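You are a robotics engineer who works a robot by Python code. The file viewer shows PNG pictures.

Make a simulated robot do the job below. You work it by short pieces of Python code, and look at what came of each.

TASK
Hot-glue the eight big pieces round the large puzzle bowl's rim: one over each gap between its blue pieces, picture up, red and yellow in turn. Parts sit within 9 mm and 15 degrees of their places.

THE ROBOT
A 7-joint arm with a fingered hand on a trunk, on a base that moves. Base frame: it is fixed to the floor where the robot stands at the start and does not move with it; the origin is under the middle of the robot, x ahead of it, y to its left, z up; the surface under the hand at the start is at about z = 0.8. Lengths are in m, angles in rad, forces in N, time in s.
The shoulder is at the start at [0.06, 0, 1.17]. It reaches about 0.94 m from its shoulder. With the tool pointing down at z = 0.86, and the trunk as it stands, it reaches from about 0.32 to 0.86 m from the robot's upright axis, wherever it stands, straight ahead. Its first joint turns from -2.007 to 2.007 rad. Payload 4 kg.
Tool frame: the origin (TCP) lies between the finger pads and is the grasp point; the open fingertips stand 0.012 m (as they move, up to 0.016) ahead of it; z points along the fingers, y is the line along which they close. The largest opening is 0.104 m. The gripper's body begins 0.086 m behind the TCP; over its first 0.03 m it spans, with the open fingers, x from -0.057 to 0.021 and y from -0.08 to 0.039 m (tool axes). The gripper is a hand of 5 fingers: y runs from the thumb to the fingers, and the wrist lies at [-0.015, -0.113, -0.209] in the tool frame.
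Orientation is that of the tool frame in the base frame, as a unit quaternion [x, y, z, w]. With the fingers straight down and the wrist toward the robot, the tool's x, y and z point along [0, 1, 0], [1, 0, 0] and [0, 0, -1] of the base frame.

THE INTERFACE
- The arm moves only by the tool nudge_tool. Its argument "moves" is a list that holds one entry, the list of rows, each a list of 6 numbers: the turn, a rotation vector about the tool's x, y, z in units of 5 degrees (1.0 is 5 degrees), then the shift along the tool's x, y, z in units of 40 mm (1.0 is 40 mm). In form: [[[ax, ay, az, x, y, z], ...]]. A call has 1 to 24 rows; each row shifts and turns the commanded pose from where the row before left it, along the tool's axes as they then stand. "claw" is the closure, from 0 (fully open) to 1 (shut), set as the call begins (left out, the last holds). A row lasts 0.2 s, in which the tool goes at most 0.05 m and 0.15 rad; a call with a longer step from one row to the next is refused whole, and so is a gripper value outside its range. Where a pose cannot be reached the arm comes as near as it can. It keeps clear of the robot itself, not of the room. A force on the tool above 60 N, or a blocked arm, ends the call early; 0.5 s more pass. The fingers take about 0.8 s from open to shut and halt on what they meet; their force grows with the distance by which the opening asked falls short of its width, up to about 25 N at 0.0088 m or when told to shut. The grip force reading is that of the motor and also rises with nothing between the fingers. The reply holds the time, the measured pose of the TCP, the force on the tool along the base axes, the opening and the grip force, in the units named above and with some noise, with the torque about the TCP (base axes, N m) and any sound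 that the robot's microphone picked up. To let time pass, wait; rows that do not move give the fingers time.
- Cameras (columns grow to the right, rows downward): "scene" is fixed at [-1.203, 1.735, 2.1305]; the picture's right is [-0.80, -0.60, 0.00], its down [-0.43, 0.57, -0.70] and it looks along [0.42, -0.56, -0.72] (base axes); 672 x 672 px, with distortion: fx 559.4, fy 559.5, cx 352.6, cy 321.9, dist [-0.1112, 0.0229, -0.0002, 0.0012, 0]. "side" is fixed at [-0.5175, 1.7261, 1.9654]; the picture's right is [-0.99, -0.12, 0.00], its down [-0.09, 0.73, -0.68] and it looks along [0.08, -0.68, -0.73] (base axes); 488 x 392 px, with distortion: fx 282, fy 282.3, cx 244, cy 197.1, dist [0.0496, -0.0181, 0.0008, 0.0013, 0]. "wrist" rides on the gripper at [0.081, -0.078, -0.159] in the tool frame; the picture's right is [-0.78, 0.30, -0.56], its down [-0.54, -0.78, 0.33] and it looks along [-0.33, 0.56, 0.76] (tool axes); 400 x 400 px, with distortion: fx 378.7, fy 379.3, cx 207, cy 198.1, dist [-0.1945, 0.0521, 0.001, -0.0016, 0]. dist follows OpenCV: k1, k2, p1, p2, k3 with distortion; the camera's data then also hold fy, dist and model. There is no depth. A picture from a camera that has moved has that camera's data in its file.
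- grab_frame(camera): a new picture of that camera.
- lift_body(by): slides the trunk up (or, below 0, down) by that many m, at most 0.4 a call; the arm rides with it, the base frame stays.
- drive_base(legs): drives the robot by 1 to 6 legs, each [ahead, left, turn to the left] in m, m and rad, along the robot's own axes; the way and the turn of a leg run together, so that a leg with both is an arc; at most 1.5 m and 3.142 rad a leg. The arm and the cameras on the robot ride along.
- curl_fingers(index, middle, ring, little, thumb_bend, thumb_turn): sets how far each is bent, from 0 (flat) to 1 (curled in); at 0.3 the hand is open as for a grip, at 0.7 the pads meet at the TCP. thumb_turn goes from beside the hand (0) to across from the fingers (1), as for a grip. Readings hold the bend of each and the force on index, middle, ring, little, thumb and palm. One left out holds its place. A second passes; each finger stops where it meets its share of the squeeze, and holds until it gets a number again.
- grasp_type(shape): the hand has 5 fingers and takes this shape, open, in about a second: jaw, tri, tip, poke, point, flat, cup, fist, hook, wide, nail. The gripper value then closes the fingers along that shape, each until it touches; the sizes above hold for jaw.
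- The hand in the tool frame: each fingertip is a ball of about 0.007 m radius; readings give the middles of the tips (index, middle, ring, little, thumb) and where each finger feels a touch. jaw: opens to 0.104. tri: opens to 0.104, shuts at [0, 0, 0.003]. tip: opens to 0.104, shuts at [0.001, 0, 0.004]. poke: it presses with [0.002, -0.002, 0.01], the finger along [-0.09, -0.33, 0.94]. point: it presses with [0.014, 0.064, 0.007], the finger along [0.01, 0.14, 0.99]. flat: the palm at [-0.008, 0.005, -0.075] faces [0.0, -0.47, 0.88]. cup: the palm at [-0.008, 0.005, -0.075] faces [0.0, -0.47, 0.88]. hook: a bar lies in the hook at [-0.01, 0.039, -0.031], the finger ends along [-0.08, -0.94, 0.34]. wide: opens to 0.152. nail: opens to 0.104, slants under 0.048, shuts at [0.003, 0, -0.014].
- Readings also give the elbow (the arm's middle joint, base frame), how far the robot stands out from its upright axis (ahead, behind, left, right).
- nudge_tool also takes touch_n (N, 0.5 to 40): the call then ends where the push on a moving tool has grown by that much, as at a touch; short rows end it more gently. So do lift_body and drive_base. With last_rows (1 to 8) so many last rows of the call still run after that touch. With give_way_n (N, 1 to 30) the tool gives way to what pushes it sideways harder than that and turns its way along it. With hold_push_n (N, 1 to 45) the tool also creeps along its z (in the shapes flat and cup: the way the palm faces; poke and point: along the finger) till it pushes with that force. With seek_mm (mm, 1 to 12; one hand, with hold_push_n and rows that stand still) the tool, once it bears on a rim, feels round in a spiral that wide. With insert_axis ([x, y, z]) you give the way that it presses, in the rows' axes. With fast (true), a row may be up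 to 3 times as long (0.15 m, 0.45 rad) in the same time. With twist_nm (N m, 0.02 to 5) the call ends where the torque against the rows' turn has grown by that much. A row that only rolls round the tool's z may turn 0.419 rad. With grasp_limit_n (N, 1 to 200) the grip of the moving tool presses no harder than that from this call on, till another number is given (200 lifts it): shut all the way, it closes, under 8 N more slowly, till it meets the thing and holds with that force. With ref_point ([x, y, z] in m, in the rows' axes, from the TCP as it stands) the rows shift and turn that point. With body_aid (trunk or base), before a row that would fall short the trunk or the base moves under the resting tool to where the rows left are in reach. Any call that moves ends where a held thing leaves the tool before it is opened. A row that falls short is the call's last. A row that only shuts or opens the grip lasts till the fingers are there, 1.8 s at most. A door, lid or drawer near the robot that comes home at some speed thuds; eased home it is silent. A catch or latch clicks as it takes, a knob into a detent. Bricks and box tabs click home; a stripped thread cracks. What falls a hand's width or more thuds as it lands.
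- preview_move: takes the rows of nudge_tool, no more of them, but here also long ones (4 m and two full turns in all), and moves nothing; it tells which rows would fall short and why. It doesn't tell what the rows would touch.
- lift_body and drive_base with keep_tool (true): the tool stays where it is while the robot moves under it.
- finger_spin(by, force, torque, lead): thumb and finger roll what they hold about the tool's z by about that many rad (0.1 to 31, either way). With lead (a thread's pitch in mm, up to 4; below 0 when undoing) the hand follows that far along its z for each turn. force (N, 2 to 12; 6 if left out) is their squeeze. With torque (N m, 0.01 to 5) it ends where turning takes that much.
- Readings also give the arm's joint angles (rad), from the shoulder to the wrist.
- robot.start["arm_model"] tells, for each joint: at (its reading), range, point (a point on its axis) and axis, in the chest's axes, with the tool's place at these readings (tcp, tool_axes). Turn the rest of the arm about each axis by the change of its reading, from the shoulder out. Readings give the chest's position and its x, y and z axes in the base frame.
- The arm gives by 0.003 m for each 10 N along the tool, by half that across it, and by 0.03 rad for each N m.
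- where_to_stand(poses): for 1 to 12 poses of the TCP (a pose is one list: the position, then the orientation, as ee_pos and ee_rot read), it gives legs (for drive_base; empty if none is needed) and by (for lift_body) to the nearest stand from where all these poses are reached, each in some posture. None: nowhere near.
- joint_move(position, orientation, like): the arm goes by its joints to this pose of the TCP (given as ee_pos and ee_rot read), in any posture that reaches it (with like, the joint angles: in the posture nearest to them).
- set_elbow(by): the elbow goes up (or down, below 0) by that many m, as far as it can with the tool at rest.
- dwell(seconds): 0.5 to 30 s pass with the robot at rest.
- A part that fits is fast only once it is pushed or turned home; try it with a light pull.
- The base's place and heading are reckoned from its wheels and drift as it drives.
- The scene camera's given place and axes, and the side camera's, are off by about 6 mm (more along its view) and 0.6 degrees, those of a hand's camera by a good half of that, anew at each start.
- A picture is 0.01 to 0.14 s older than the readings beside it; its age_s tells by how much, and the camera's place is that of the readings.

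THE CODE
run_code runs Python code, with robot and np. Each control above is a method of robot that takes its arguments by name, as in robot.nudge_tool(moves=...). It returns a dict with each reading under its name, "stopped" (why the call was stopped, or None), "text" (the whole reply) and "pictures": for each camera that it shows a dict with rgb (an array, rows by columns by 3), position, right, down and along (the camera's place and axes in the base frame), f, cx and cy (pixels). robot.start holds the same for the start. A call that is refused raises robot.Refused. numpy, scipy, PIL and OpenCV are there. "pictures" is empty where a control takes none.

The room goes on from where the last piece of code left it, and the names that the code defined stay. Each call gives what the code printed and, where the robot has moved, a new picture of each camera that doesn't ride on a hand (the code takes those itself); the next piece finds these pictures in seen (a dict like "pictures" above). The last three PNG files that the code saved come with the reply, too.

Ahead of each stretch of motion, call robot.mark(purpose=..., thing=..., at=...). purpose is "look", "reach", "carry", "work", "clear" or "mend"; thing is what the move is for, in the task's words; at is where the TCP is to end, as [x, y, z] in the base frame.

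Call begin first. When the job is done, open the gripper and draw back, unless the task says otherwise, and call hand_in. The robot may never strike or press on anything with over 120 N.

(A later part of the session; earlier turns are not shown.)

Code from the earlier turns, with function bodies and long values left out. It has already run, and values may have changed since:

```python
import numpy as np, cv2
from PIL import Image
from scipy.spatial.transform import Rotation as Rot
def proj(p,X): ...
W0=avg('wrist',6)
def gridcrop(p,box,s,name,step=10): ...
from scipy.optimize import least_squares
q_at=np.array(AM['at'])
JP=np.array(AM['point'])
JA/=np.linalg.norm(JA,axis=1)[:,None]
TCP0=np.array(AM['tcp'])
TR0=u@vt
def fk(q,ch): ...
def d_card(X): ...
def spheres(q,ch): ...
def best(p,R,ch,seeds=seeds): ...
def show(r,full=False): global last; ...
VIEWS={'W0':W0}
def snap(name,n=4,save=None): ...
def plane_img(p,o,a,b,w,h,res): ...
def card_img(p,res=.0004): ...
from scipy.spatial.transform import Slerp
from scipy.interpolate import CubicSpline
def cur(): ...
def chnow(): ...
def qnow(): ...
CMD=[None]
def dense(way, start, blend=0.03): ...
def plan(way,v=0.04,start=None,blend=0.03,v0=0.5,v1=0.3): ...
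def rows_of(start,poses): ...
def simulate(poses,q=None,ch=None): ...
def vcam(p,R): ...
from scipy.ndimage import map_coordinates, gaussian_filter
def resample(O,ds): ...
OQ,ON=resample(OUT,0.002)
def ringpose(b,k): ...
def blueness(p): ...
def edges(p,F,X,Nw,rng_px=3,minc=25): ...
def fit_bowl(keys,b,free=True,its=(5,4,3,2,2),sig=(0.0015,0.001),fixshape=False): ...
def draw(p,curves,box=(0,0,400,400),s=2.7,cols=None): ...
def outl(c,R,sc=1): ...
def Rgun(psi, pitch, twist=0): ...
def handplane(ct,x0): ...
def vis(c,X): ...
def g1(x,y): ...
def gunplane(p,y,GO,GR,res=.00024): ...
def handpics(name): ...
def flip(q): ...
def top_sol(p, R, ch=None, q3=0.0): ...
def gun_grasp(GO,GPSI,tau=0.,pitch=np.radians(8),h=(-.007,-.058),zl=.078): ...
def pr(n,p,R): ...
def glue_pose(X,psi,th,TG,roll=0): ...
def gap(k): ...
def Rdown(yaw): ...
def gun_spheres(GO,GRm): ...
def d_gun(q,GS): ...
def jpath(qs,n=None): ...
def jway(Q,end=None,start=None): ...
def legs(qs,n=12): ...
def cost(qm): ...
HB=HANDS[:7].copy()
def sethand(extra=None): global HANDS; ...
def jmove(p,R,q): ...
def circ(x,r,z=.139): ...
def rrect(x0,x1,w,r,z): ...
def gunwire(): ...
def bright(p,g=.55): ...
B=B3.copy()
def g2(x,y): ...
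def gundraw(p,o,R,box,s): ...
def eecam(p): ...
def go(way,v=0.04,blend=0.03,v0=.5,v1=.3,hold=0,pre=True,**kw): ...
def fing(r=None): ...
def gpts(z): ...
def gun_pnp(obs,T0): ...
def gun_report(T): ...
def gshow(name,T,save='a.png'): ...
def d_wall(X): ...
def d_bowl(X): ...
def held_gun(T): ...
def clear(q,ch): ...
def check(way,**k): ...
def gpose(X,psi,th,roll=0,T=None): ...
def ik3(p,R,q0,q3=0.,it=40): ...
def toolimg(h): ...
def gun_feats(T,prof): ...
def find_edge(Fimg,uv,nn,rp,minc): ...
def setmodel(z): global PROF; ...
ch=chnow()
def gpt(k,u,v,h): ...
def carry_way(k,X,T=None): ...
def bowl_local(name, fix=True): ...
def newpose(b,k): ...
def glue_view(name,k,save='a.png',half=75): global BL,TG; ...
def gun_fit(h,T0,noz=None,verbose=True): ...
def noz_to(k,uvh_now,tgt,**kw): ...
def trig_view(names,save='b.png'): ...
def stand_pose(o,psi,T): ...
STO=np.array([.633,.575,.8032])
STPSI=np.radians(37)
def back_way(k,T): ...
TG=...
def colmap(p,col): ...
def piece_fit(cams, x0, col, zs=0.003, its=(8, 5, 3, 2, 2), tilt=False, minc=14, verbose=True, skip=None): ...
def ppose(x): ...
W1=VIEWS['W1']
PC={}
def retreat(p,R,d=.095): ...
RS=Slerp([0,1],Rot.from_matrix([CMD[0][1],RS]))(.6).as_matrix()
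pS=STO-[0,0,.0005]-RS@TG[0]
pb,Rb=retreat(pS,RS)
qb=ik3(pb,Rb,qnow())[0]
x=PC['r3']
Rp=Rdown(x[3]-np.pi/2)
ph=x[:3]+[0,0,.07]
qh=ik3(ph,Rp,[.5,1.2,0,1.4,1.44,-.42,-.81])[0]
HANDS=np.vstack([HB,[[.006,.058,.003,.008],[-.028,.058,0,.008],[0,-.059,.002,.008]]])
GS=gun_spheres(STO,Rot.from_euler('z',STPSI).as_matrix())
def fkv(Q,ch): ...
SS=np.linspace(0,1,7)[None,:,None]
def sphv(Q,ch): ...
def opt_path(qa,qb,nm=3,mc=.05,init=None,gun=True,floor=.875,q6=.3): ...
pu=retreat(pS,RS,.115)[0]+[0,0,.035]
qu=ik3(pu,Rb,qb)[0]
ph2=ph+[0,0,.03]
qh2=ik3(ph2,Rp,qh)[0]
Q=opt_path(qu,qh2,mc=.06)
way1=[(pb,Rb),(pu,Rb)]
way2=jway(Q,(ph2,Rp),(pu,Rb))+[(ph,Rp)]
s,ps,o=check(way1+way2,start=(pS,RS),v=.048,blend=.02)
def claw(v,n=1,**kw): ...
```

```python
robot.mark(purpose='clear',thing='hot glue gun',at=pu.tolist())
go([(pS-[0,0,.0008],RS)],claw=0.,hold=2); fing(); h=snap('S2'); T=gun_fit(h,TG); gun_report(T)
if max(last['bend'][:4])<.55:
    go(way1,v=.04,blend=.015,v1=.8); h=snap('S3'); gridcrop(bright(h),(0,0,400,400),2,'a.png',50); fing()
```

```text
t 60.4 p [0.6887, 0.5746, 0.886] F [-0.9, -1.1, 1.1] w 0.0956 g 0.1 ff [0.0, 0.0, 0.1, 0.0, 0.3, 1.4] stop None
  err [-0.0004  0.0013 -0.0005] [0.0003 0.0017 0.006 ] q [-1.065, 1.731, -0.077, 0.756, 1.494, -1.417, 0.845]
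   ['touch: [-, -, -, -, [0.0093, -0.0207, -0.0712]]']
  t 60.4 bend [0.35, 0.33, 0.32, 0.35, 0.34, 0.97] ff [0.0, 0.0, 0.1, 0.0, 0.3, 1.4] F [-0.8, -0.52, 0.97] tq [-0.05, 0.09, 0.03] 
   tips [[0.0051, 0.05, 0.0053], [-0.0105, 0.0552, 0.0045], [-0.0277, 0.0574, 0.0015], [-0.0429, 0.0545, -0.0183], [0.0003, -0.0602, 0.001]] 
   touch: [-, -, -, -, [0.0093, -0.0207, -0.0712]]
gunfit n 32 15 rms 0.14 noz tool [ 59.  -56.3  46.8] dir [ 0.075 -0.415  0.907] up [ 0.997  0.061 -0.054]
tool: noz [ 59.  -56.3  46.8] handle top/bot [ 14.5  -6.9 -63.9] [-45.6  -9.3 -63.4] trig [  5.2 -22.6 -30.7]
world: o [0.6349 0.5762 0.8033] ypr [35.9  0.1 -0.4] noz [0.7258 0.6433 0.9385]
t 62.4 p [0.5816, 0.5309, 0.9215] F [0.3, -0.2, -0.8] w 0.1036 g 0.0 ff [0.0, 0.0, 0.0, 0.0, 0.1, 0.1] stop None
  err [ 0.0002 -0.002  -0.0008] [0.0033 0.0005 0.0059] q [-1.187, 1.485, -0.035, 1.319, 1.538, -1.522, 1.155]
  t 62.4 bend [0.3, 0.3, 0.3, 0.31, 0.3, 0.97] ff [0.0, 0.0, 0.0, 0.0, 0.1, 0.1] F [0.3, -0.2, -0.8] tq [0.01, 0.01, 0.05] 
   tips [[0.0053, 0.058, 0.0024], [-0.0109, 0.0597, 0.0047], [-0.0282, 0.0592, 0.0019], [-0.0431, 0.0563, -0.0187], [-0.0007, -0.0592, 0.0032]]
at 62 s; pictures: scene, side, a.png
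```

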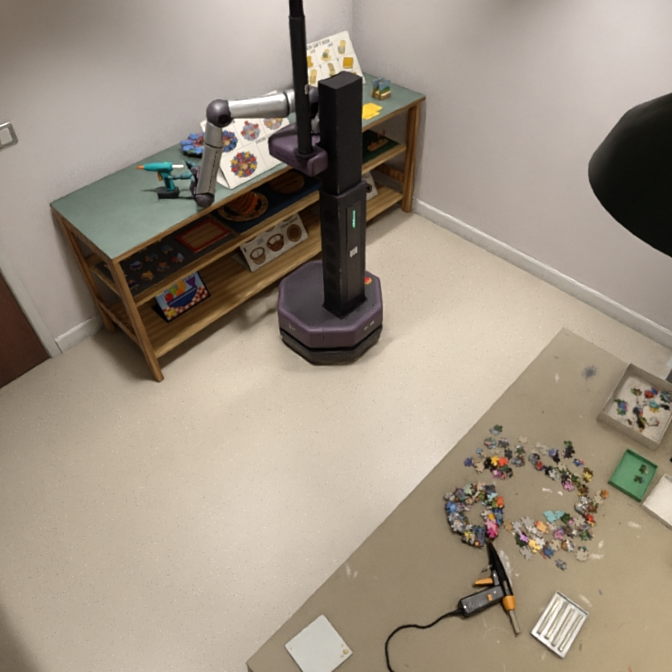

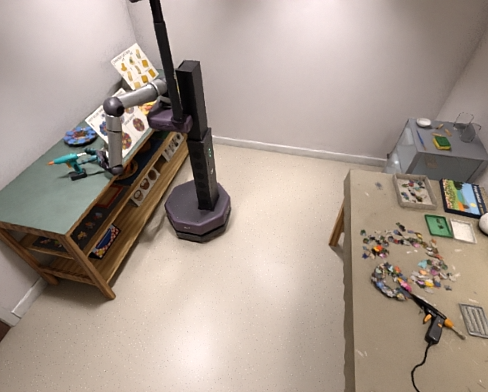

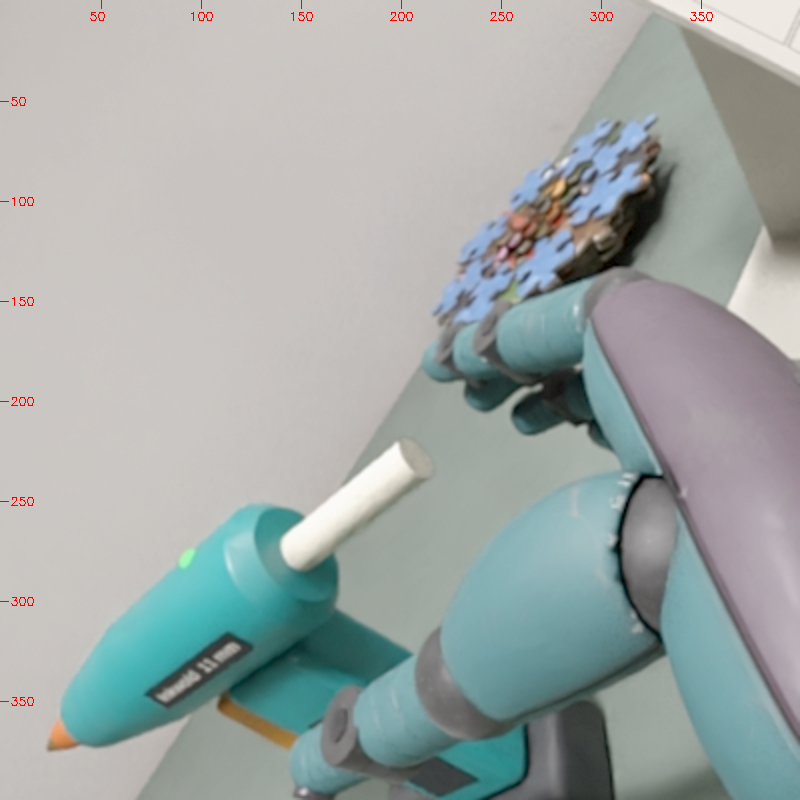

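```python
p_,R_=VIEWS['S2']['ee']; GUN=(p_+R_@T[0],np.arctan2(*(R_@T[1])[[1,0],0])); print(GUN)
robot.mark(purpose='reach',thing='red piece',at=(PC['r3'][:3]).tolist())
go(way2,v=.048,blend=.02,v0=.7,v1=.35)
show(robot.grasp_type(shape='tip')); fing()
def piece_view(name,n,save='a.png',others=True):
    h=snap(name); c=eecam(h); x=piece_fit([c],PC[n],n[0],zs=.01)
    Image.fromarray(draw(bright(c,.8),[outl(*ppose(x),B[6])]+([outl(*ppose(v),B[6]) for k,v in PC.items() if k!=n] if others else []),(0,0,400,400),2.5,[(0,255,255)]+[(255,0,255)]*8)).save(save); return x
x=piece_view('P1','r3')
```

```text
(array([0.6349, 0.5762, 0.8033]), np.float64(0.6264071813246223))
t 65.7 p [0.6845, 0.131, 1.0706] F [0.4, -0.1, -0.7] w 0.1036 g 0.0 ff [0.0, 0.0, 0.1, 0.1, 0.0, 0.0] stop None
t 69.5 p [0.482, -0.2161, 0.8871] F [-0.1, 0.8, 0.3] w 0.1036 g 0.1 ff [0.0, 0.0, 0.0, 0.0, 0.0, 0.0] stop None
  err [ 0.0019 -0.0011 -0.0029] [ 0.0041 -0.0018  0.0025] q [0.339, 1.012, -0.375, 1.702, 1.695, -0.159, -0.862]
t 70.4 p [0.4824, -0.2161, 0.8868] F [0.4, 0.9, 0.7] w 0.1015 g 0.1 ff [0.0, 0.0, 0.1, 0.0, 0.0, 0.0] stop None
  t 70.4 bend [0.31, 0.92, 0.93, 0.93, 0.3, 0.97] ff [0.0, 0.0, 0.1, 0.0, 0.0, 0.0] F [0.4, 0.9, 0.7] tq [-0.05, 0.0, 0.04] 
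   tips [[0.0017, 0.0559, 0.0023], [-0.0094, -0.0029, -0.0451], [-0.0253, -0.0072, -0.0525], [-0.0358, -0.0089, -0.056], [-0.0007, -0.0587, 0.002]]
piece r [ 0.4745 -0.2216  0.8128] ypr [6.5 0.  0. ] n [122] med 0.28
at 70 s; pictures: scene, side, a.png
```

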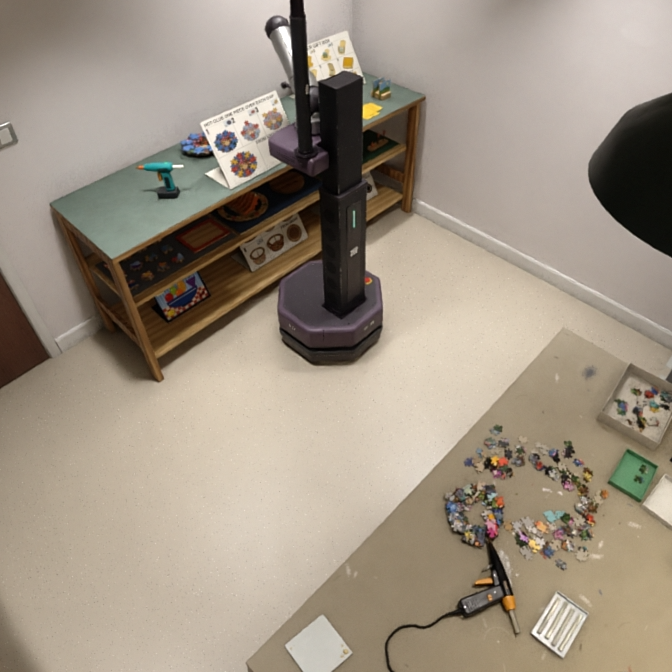

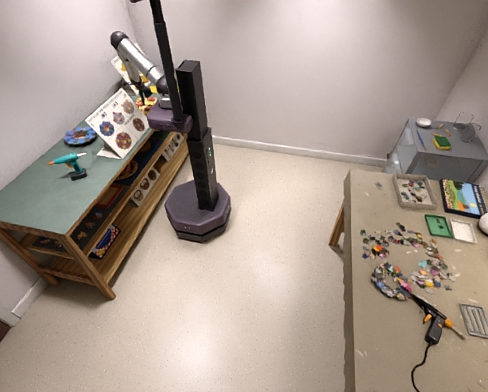

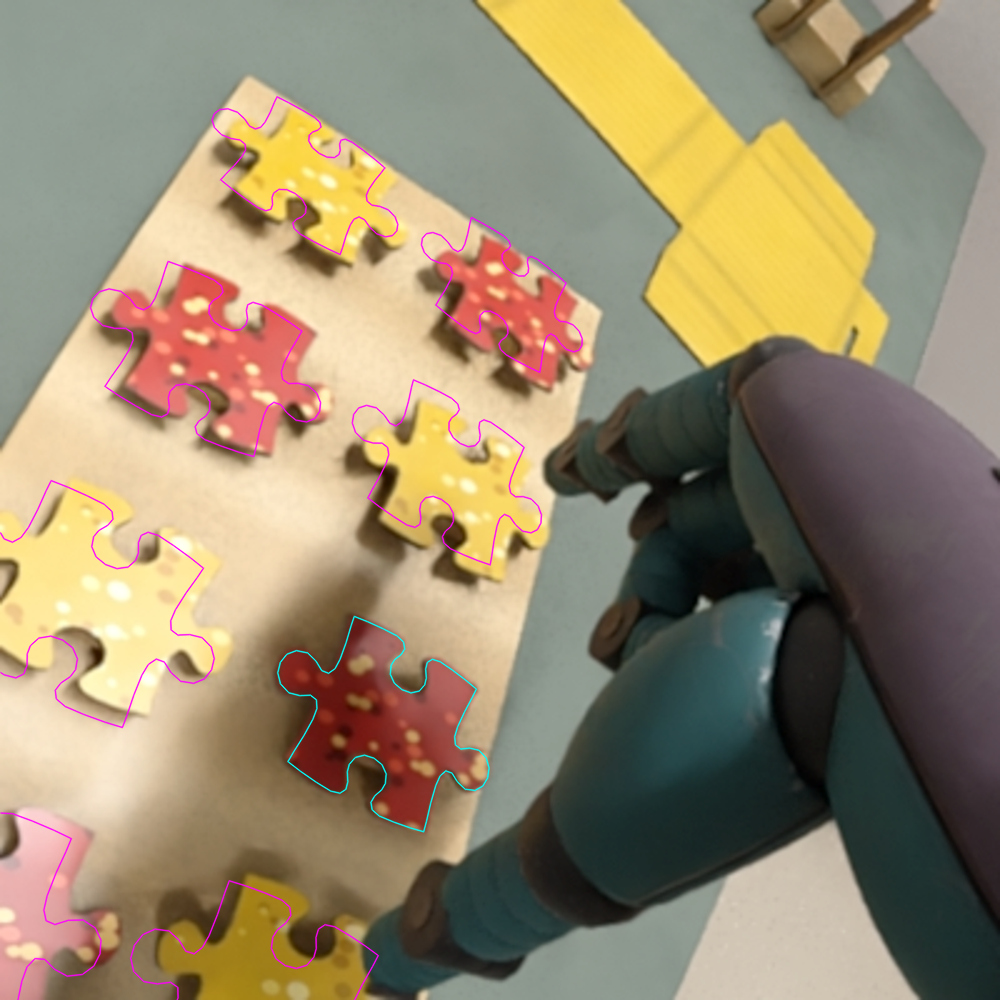

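```python
c=eecam(VIEWS['P1']); PC['r3']=x; print(VIEWS['P1']['position']-c['position'])
for n,g in dict(r5=(.570,-.279,15),y3=(.492,-.297,8),y4=(.587,-.351,12),r4=(.508,-.372,8),y1=(.555,-.204,8)).items():
    x0=np.array([g[0],g[1],.813,np.radians(g[2])]); x1=piece_fit([c],x0,n[0],zs=.0005,its=(10,8,5,3),verbose=False); PC[n]=piece_fit([c],x1,n[0],zs=.02,its=(3,2,2))
print('two views')
for n in('r3','r5'): piece_fit([c,W1],PC[n],n[0],zs=.02)
for n in('r1','y2'): PC[n]=piece_fit([W0,W1],PC[n]+[0,-.003,-.006,0,0,0],n[0],zs=.001)
Image.fromarray(draw(bright(c,.7),[outl(*ppose(v),B[6]) for k,v in PC.items()],(20,90,230,345),4.5,[(0,255,255)]*8)).save('a.png')
gridcrop(bright(c,.6),(100,235,210,345),9,'b.png')
```

```text
[ 0.0021 -0.0004 -0.0009]
piece r [ 0.5695 -0.2773  0.8169] ypr [14.9  0.  -0. ] n [113] med 0.32
piece y [ 0.4929 -0.2907  0.8205] ypr [13.5  0.  -0. ] n [109] med 0.49
piece y [ 0.585  -0.3476  0.8208] ypr [ 9.7  0.  -0. ] n [113] med 0.51
piece r [ 0.5063 -0.3701  0.8151] ypr [11.5  0.  -0. ] n [111] med 0.41
piece y [ 0.5542 -0.202   0.8196] ypr [ 8.3  0.  -0. ] n [52] med 0.44
two views
piece r [ 0.4792 -0.2151  0.8252] ypr [7. 0. 0.] n [70, 93] med 0.57
piece r [ 0.5689 -0.2682  0.8293] ypr [15.4  0.   0. ] n [80, 108] med 0.58
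piece r [ 0.5434 -0.1282  0.814 ] ypr [17.2  0.   0. ] n [114, 111] med 0.62
piece y [ 0.47   -0.1463  0.8141] ypr [ 4.6 -0.  -0. ] n [113, 92] med 0.61
at 70 s; pictures: a.png, b.png
```

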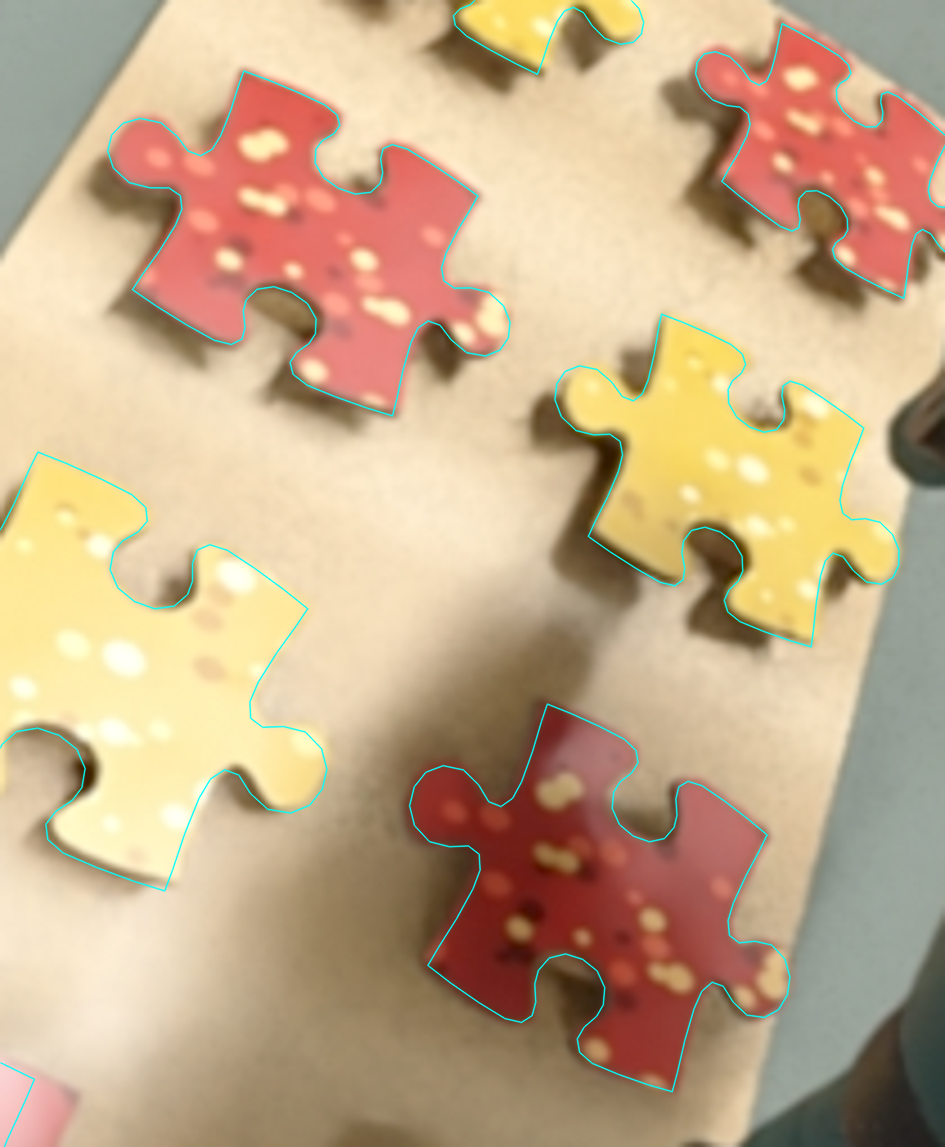

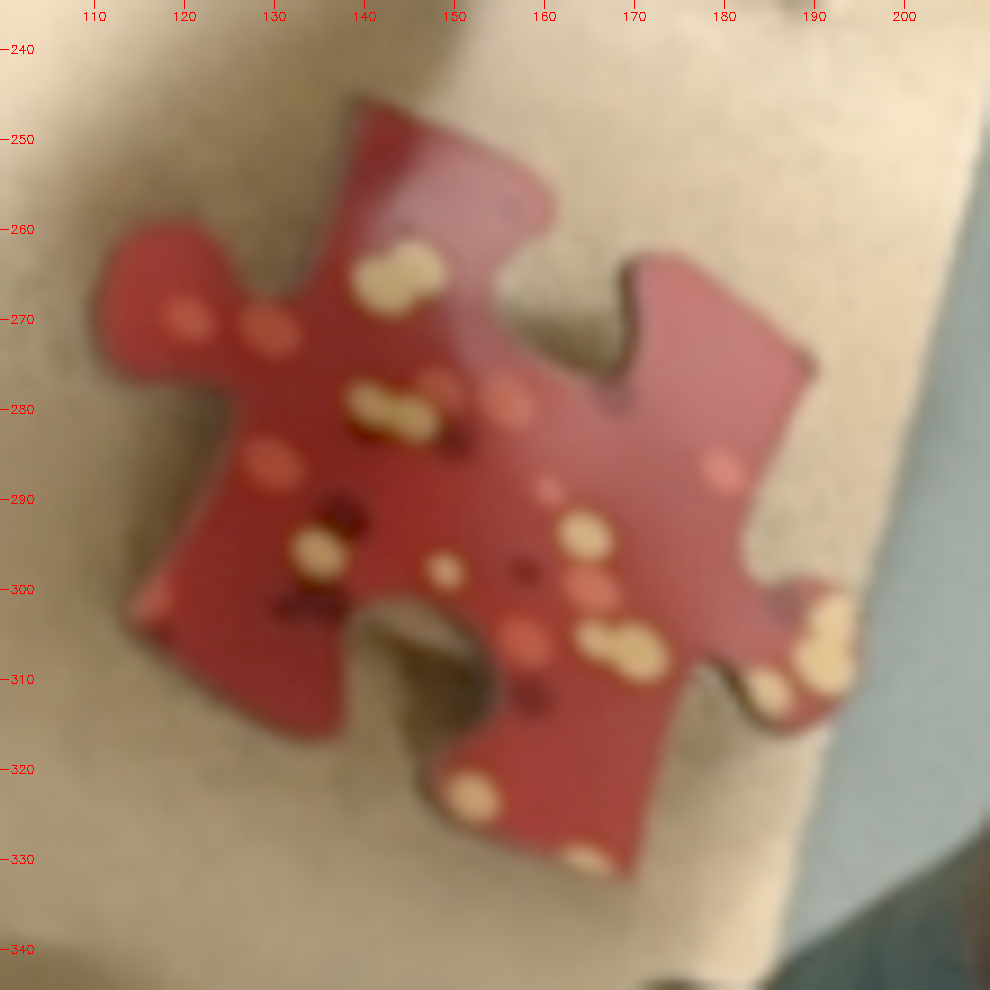

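```python
ZP=0.8155
def on_ray(c,x,z):
    o=np.array(c['position']); y=np.array(x,float); y[:3]=o+(y[:3]-o)*(z-o[2])/(y[2]-o[2]); return y
for n in('r3','r5','y3','y4','r4','y1'): PC[n]=on_ray(c,PC[n],ZP)
x=PC['r3']; print(x); Rp=Rdown(x[3]-np.pi/2); pt=x[:3]+[0,0,.0105]-Rp@[.0005,-.001,0]
go([(pt+[0,0,.02],Rp),(pt,Rp)],v=.02,blend=.01,claw=.43); fing()
def tipdraw(c,extra=[],box=(100,180,300,380),s=5,save='a.png'):
    p,R=cur(); L=[]
    for t in np.array(last['fingertips'])[[0,4]]:
        w=p+R@t; d=w-c['position']; d/=np.linalg.norm(d); a=np.cross(d,[0,0,1]);a/=np.linalg.norm(a);b=np.cross(d,a); th=np.linspace(0,2*np.pi,30)[:,None]; L.append(w+.007*(np.cos(th)*a+np.sin(th)*b))
    Image.fromarray(draw(bright(c,.6),L+extra,box,s,[(255,255,0)]*2+[(0,255,255)]*9)).save(save)
def in_hand(x):
    p,R=cur(); cc,Rx=ppose(x); t=np.array(last['fingertips'])[[0,4]]@R.T+p; o=(t-cc)@Rx; print('tips in piece frame mm',(o*1e3).round(1).tolist()); return o
h=snap('P2'); c=eecam(h); x2=piece_fit([c],x,'r',zs=.01); in_hand(x2); tipdraw(c,[outl(*ppose(x2),B[6])])
```

```text
[ 0.4754 -0.2205  0.8155  0.1134  0.      0.    ]
t 72.1 p [0.4779, -0.2228, 0.8221] F [-1.0, -0.3, 0.5] w 0.0603 g 0.0 ff [0.0, 0.1, 0.0, 0.0, 0.0, 0.0] stop None
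  err [ 0.0029 -0.0013 -0.0039] [ 0.0041 -0.0018  0.0027] q [0.403, 1.168, -0.314, 1.625, 1.227, -0.202, -0.384]
  t 72.1 bend [0.47, 0.93, 0.95, 0.96, 0.46, 1.0] ff [0.0, 0.1, 0.0, 0.0, 0.0, 0.0] F [-1.0, -0.3, 0.5] tq [0.0, 0.03, 0.02] 
   tips [[0.0003, 0.0365, 0.004], [-0.0083, -0.0049, -0.0472], [-0.0248, -0.0077, -0.0552], [-0.036, -0.0079, -0.0628], [-0.0001, -0.0382, 0.003]]
piece r [ 0.4758 -0.2209  0.8122] ypr [6.1 0.  0. ] n [107] med 0.28
tips in piece frame mm [[2.6, -38.6, 5.7], [1.5, 36.1, 7.0]]
at 72 s; pictures: scene, side, a.png
```

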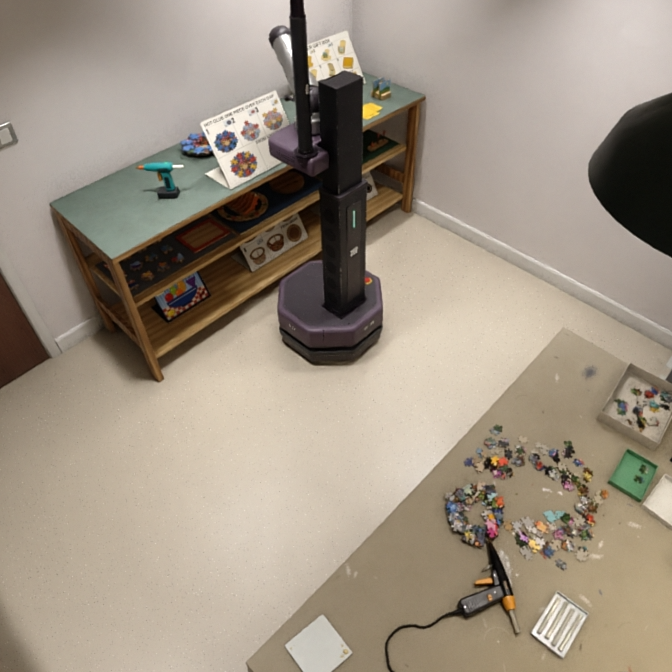

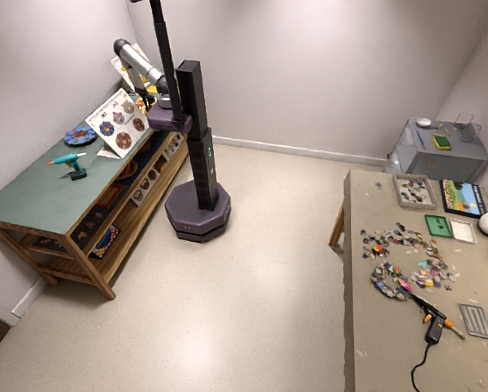

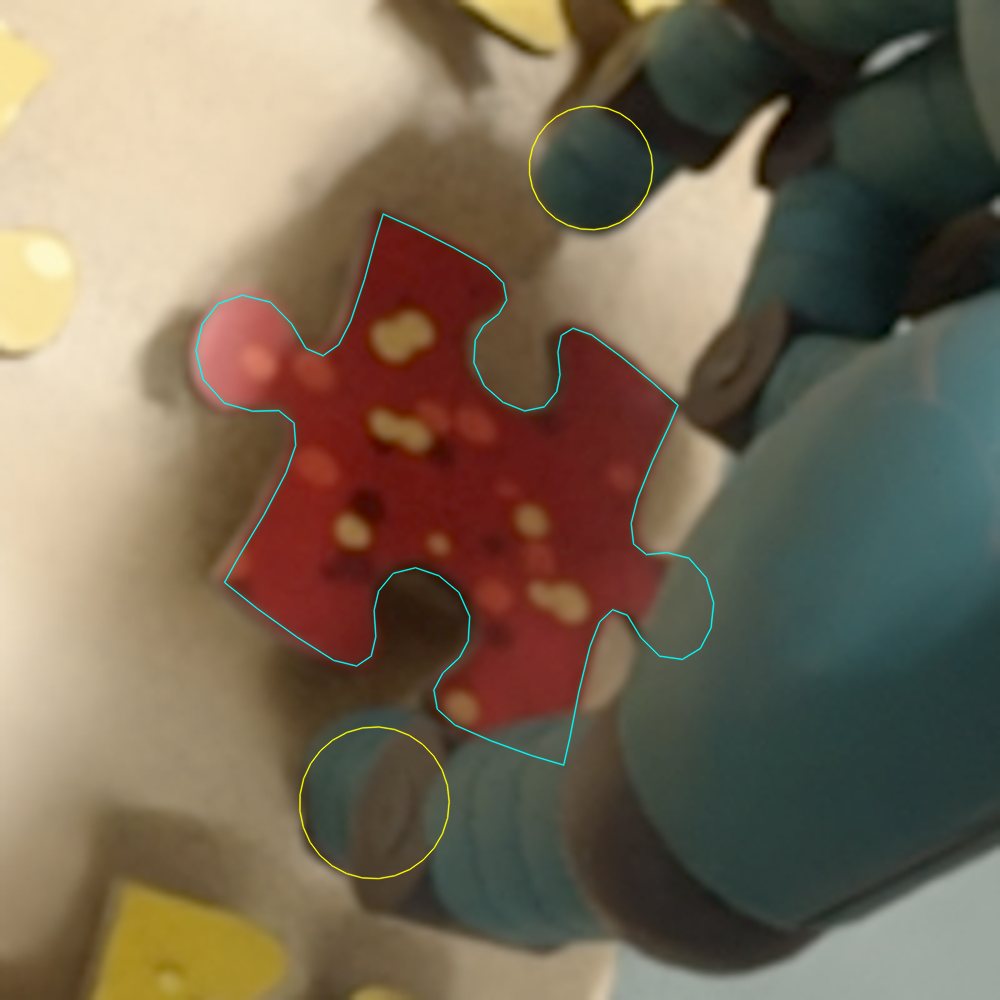

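```python
def rel(d,v=.01,rot=None,**kw):
    p,R=CMD[0] or cur(); return go([(p+np.array(d),R if rot is None else Rot.from_rotvec(rot).as_matrix()@R)],v=v,**kw)
o=in_hand(x2); Rx=ppose(x2)[1]
rel(Rx@(np.array([0,0,.0012])-o.mean(0)),v0=1,v1=.6)
if last['contact_force'][2]<3:
    claw(1,grasp_limit_n=6); fing()
    h=snap('P3'); c=eecam(h); x3=piece_fit([c],x2,'r',zs=.01,tilt=True); in_hand(x3); tipdraw(c,[outl(*ppose(x3),B[6])])
```

```text
tips in piece frame mm [[2.6, -38.6, 5.7], [1.5, 36.1, 7.0]]
t 73.4 p [0.4745, -0.2219, 0.8177] F [1.9, 0.7, 3.9] w 0.0607 g 0.0 ff [2.6, 0.0, 0.0, 0.1, 0.9, 0.0] stop None
  err [ 0.0016 -0.0014 -0.0031] [ 0.0002 -0.004   0.0047] q [0.426, 1.173, -0.284, 1.627, 1.176, -0.23, -0.351]
   ['touch: [[0.003, 0.0397, 0.012], -, -, -, [0.0036, -0.0415, 0.0113]]']
at 73 s; pictures: scene, side
```

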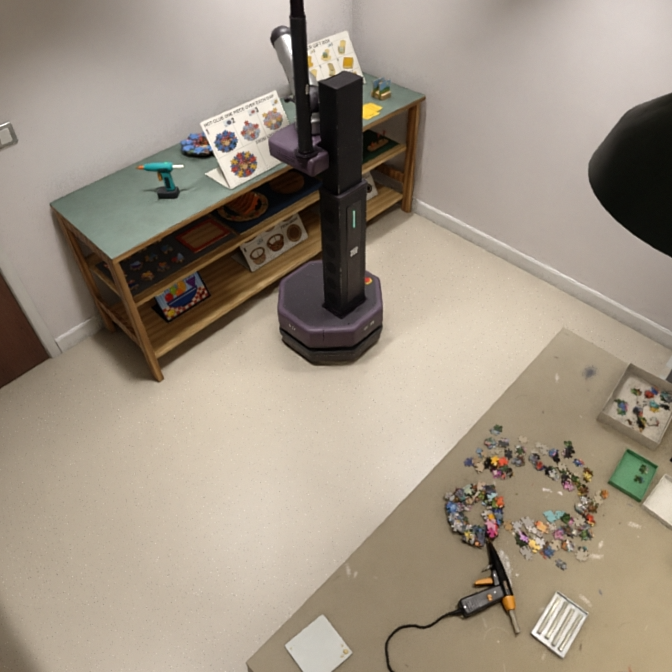

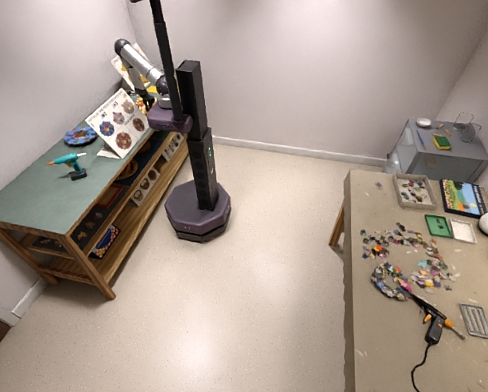

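```python
rel([0,0,.0012],claw=1.,grasp_limit_n=6,hold=2); fing()
h=snap('P3'); c=eecam(h); x3=piece_fit([c],x2,'r',zs=.01,tilt=True); in_hand(x3); tipdraw(c,[outl(*ppose(x3),B[6])])
```

```text
t 74.7 p [0.4742, -0.2215, 0.8181] F [-1.0, -1.8, 2.1] w 0.0378 g 5.9 ff [2.4, 0.1, 0.1, 0.0, 0.1, 0.0] stop None
  err [ 0.0013 -0.001  -0.0039] [ 0.0002 -0.004   0.0027] q [0.424, 1.171, -0.286, 1.628, 1.178, -0.229, -0.353]
   ['touch: [[0.0024, 0.0301, 0.0134], -, -, -, -]']
  t 74.7 bend [0.54, 0.93, 0.95, 0.96, 0.56, 1.0] ff [2.4, 0.1, 0.1, 0.0, 0.1, 0.0] F [0.08, -0.97, 2.5] tq [-0.08, -0.01, 0.01] 
   tips [[0.0006, 0.0266, 0.0039], [-0.0083, -0.0049, -0.0472], [-0.0248, -0.0077, -0.0552], [-0.036, -0.0079, -0.0628], [0.0004, -0.0284, 0.0022]] 
   touch: [[0.0024, 0.0301, 0.0134], -, -, -, -]
piece r [ 0.4733 -0.2241  0.8146] ypr [10.1  2.5 -1.9] n [89] med 0.35
tips in piece frame mm [[0.3, -24.2, -1.1], [3.4, 30.6, 2.5]]
at 75 s; pictures: scene, side, a.png
```

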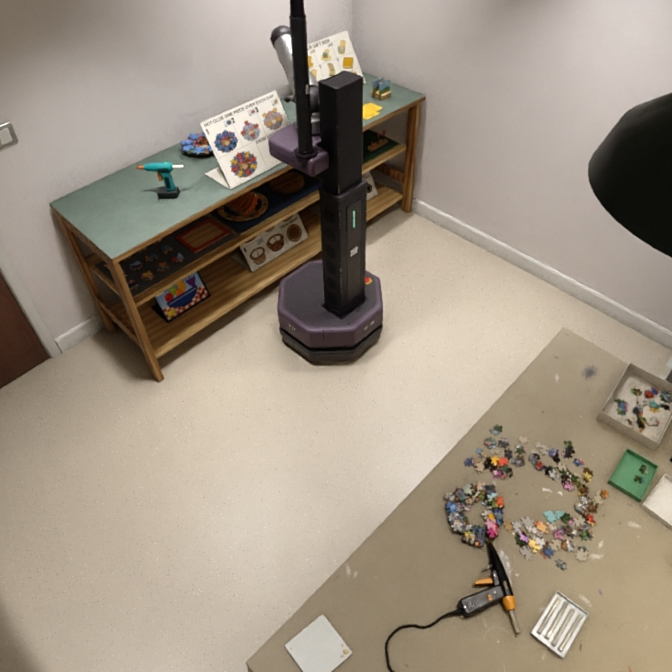

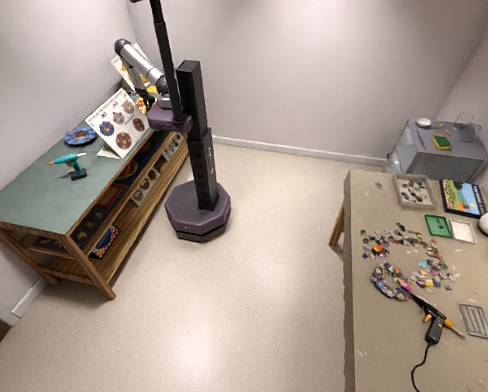

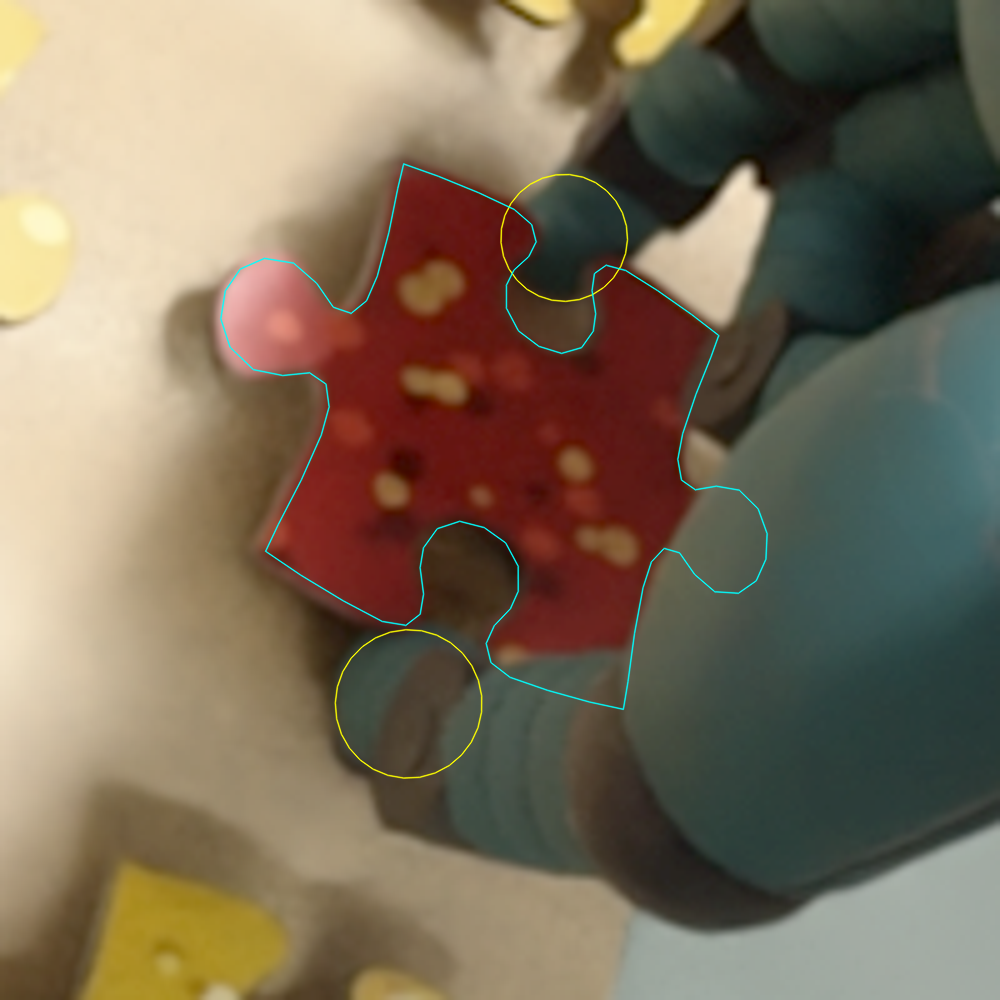

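```python
rel([0,0,.0017],claw=1.,grasp_limit_n=8,hold=1); fing()
h=snap('P4'); c=eecam(h); x3=piece_fit([c],x3,'r',zs=.01,tilt=True); in_hand(x3); tipdraw(c,[outl(*ppose(x3),B[6])])
```

```text
t 76.5 p [0.4759, -0.2219, 0.8197] F [0.2, -0.2, 0.4] w 0.0317 g 3.7 ff [3.4, 0.1, 0.1, 0.1, 3.2, 0.1] stop None
  err [ 0.003  -0.0014 -0.004 ] [ 0.0041 -0.0018  0.0047] q [0.417, 1.168, -0.297, 1.63, 1.194, -0.216, -0.363]
   ['touch: [[0.0016, 0.0248, -0.0156], -, -, -, [0.0, -0.0187, -0.0001]]']
  t 76.5 bend [0.61, 0.98, 1.0, 1.0, 0.57, 1.0] ff [3.4, 0.1, 0.1, 0.1, 3.2, 0.1] F [0.2, -0.2, 0.4] tq [0.01, 0.0, -0.02] 
   tips [[0.0, 0.018, 0.0033], [-0.009, -0.0046, -0.0556], [-0.025, -0.0044, -0.0622], [-0.0358, -0.0062, -0.0676], [0.0008, -0.0228, 0.0016]] 
   touch: [[0.0016, 0.0248, -0.0156], -, -, -, [0.0, -0.0187, -0.0001]]
piece r [ 0.4723 -0.2217  0.8151] ypr [2.4 6.  6.2] n [24] med 0.61
tips in piece frame mm [[4.8, -18.0, 3.7], [2.4, 22.7, 0.9]]
at 77 s; pictures: scene, side, a.png
```

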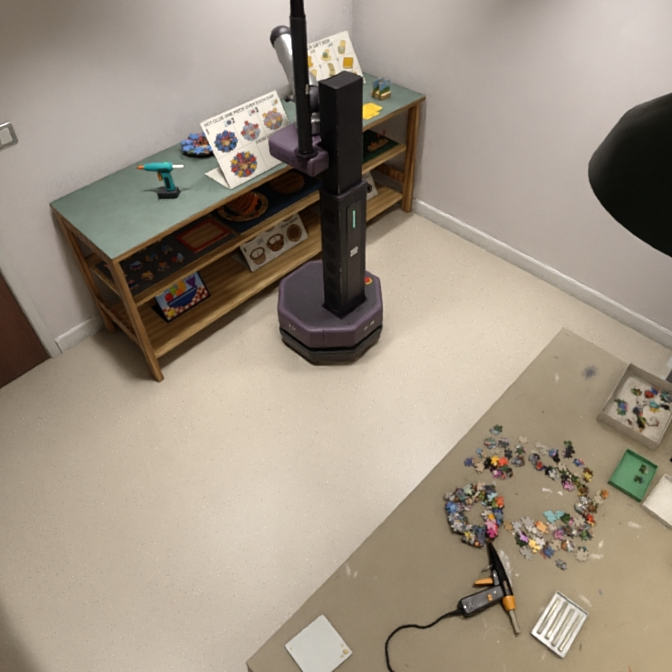

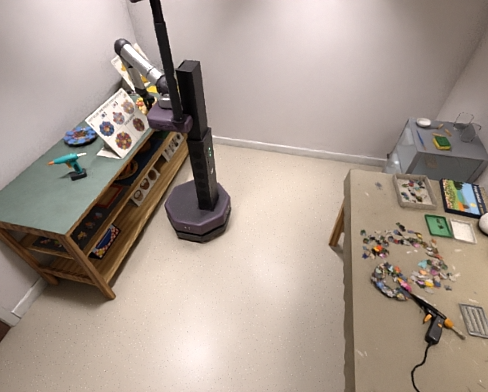

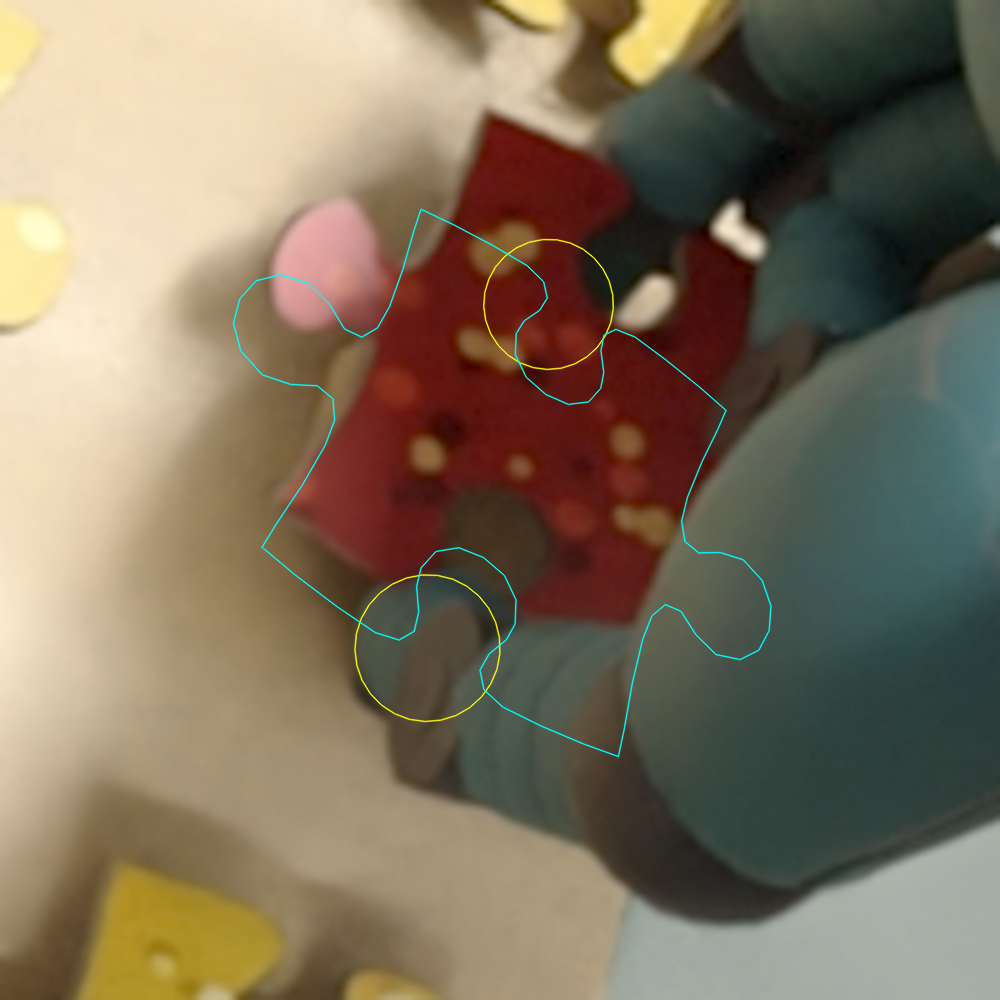

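```python
robot.mark(purpose='mend',thing='red piece',at=(cur()[0]+[0,0,.0025]).tolist())
rel([0,0,.0022],claw=.45,hold=1); fing()
h=snap('P5'); c=eecam(h); x4=piece_fit([c],x2,'r',zs=.01,tilt=True,its=(12,8,5,3,2)); x4=piece_fit([c],x4[:4],'r',zs=.01,its=(3,2)); x4=on_ray(c,x4,.816); o=in_hand(x4); tipdraw(c,[outl(*ppose(x4),B[6])])
```

```text
t 77.6 p [0.4758, -0.2218, 0.8217] F [0.3, -1.2, 0.8] w 0.0536 g 0.1 ff [0.1, 0.1, 0.0, 0.0, 0.1, 0.0] stop None
  err [ 0.0029 -0.0013 -0.0042] [ 0.0041 -0.0018  0.0047] q [0.41, 1.164, -0.304, 1.634, 1.204, -0.211, -0.37]
  t 77.6 bend [0.48, 0.94, 0.97, 0.98, 0.53, 1.0] ff [0.1, 0.1, 0.0, 0.0, 0.1, 0.0] F [0.3, -1.2, 0.8] tq [0.01, -0.02, -0.01] 
   tips [[0.0002, 0.0354, 0.0046], [-0.0089, -0.0036, -0.0481], [-0.0252, -0.0055, -0.0584], [-0.0366, -0.0063, -0.0655], [0.0006, -0.0353, 0.0034]]
piece r [ 0.4735 -0.2243  0.8126] ypr [ 5.6 -0.1  1.3] n [114] med 0.31
piece r [ 0.4731 -0.2248  0.8115] ypr [5.8 0.  0. ] n [114] med 0.36
tips in piece frame mm [[1.6, -34.8, 1.0], [0.8, 35.9, 2.4]]
at 78 s; pictures: scene, side, a.png
```

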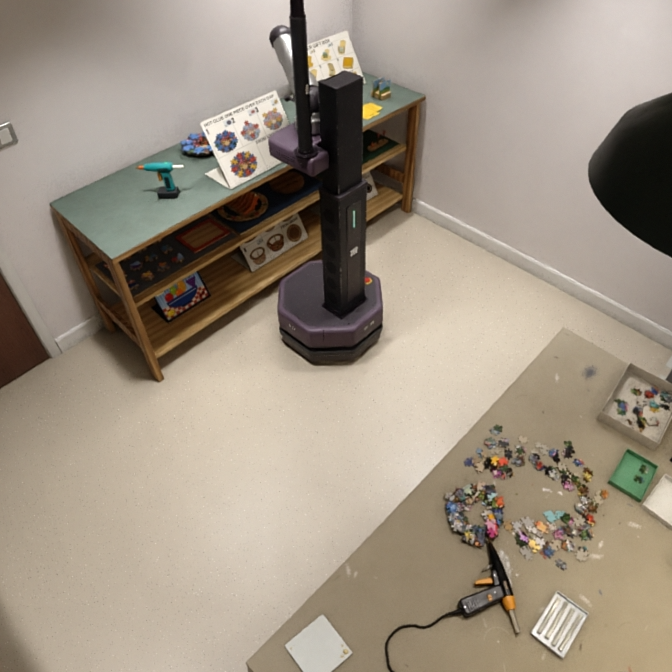

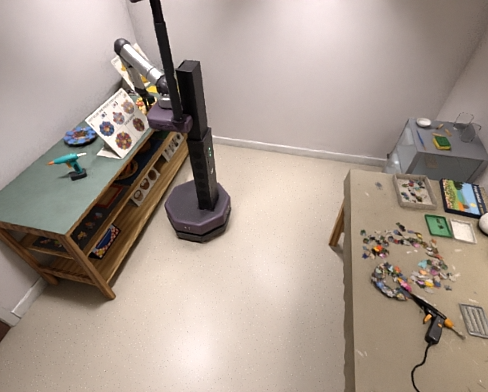

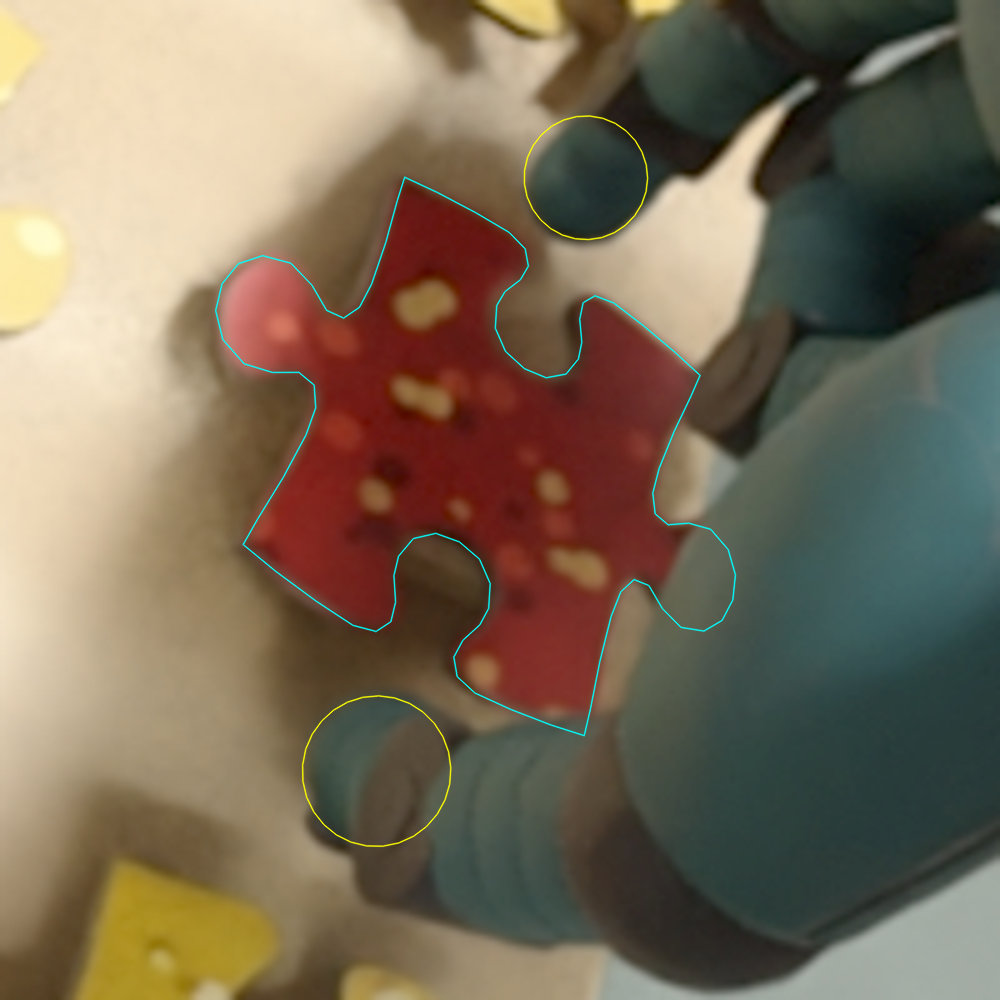

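```python
Rx=ppose(x4)[1]; R=CMD[0][1]
rel(Rx@[-.0006,-.0003,-.0009],rot=-np.radians(1.8)*R[:,0],claw=1.,grasp_limit_n=7,hold=2); fing()
h=snap('P6'); c=eecam(h); x5=piece_fit([c],x4,'r',zs=.01,tilt=True); o=in_hand(x5); tipdraw(c,[outl(*ppose(x5),B[6])])
```

```text
t 79.3 p [0.4746, -0.2209, 0.8218] F [0.2, -0.4, 0.2] w 0.0381 g 7.0 ff [7.1, 0.1, 0.1, 0.0, 6.9, 0.0] stop None
  err [ 0.0023 -0.     -0.0032] [0.0051 0.0042 0.0046] q [0.417, 1.166, -0.281, 1.641, 1.161, -0.262, -0.333]
   ['touch: [[0.0003, 0.0208, 0.0042], -, -, -, [0.0006, -0.0233, 0.0027]]']
  t 79.3 bend [0.57, 0.98, 0.99, 1.0, 0.55, 1.0] ff [7.1, 0.1, 0.1, 0.0, 6.9, 0.0] F [0.23, 0.24, 0.46] tq [0.0, 0.01, -0.01] 
   tips [[0.0002, 0.0236, 0.0033], [-0.0091, -0.0034, -0.0546], [-0.0255, -0.0075, -0.0621], [-0.0361, -0.0075, -0.0679], [0.0002, -0.0275, 0.0032]] 
   touch: [[0.0003, 0.0208, 0.0042], -, -, -, [0.0006, -0.0233, 0.0027]]
piece r [ 0.4715 -0.2236  0.813 ] ypr [ 6.7 -0.   0.2] n [99] med 0.29
tips in piece frame mm [[3.6, -21.4, 6.2], [3.5, 29.7, 4.8]]
at 79 s; pictures: scene, side, a.png
```

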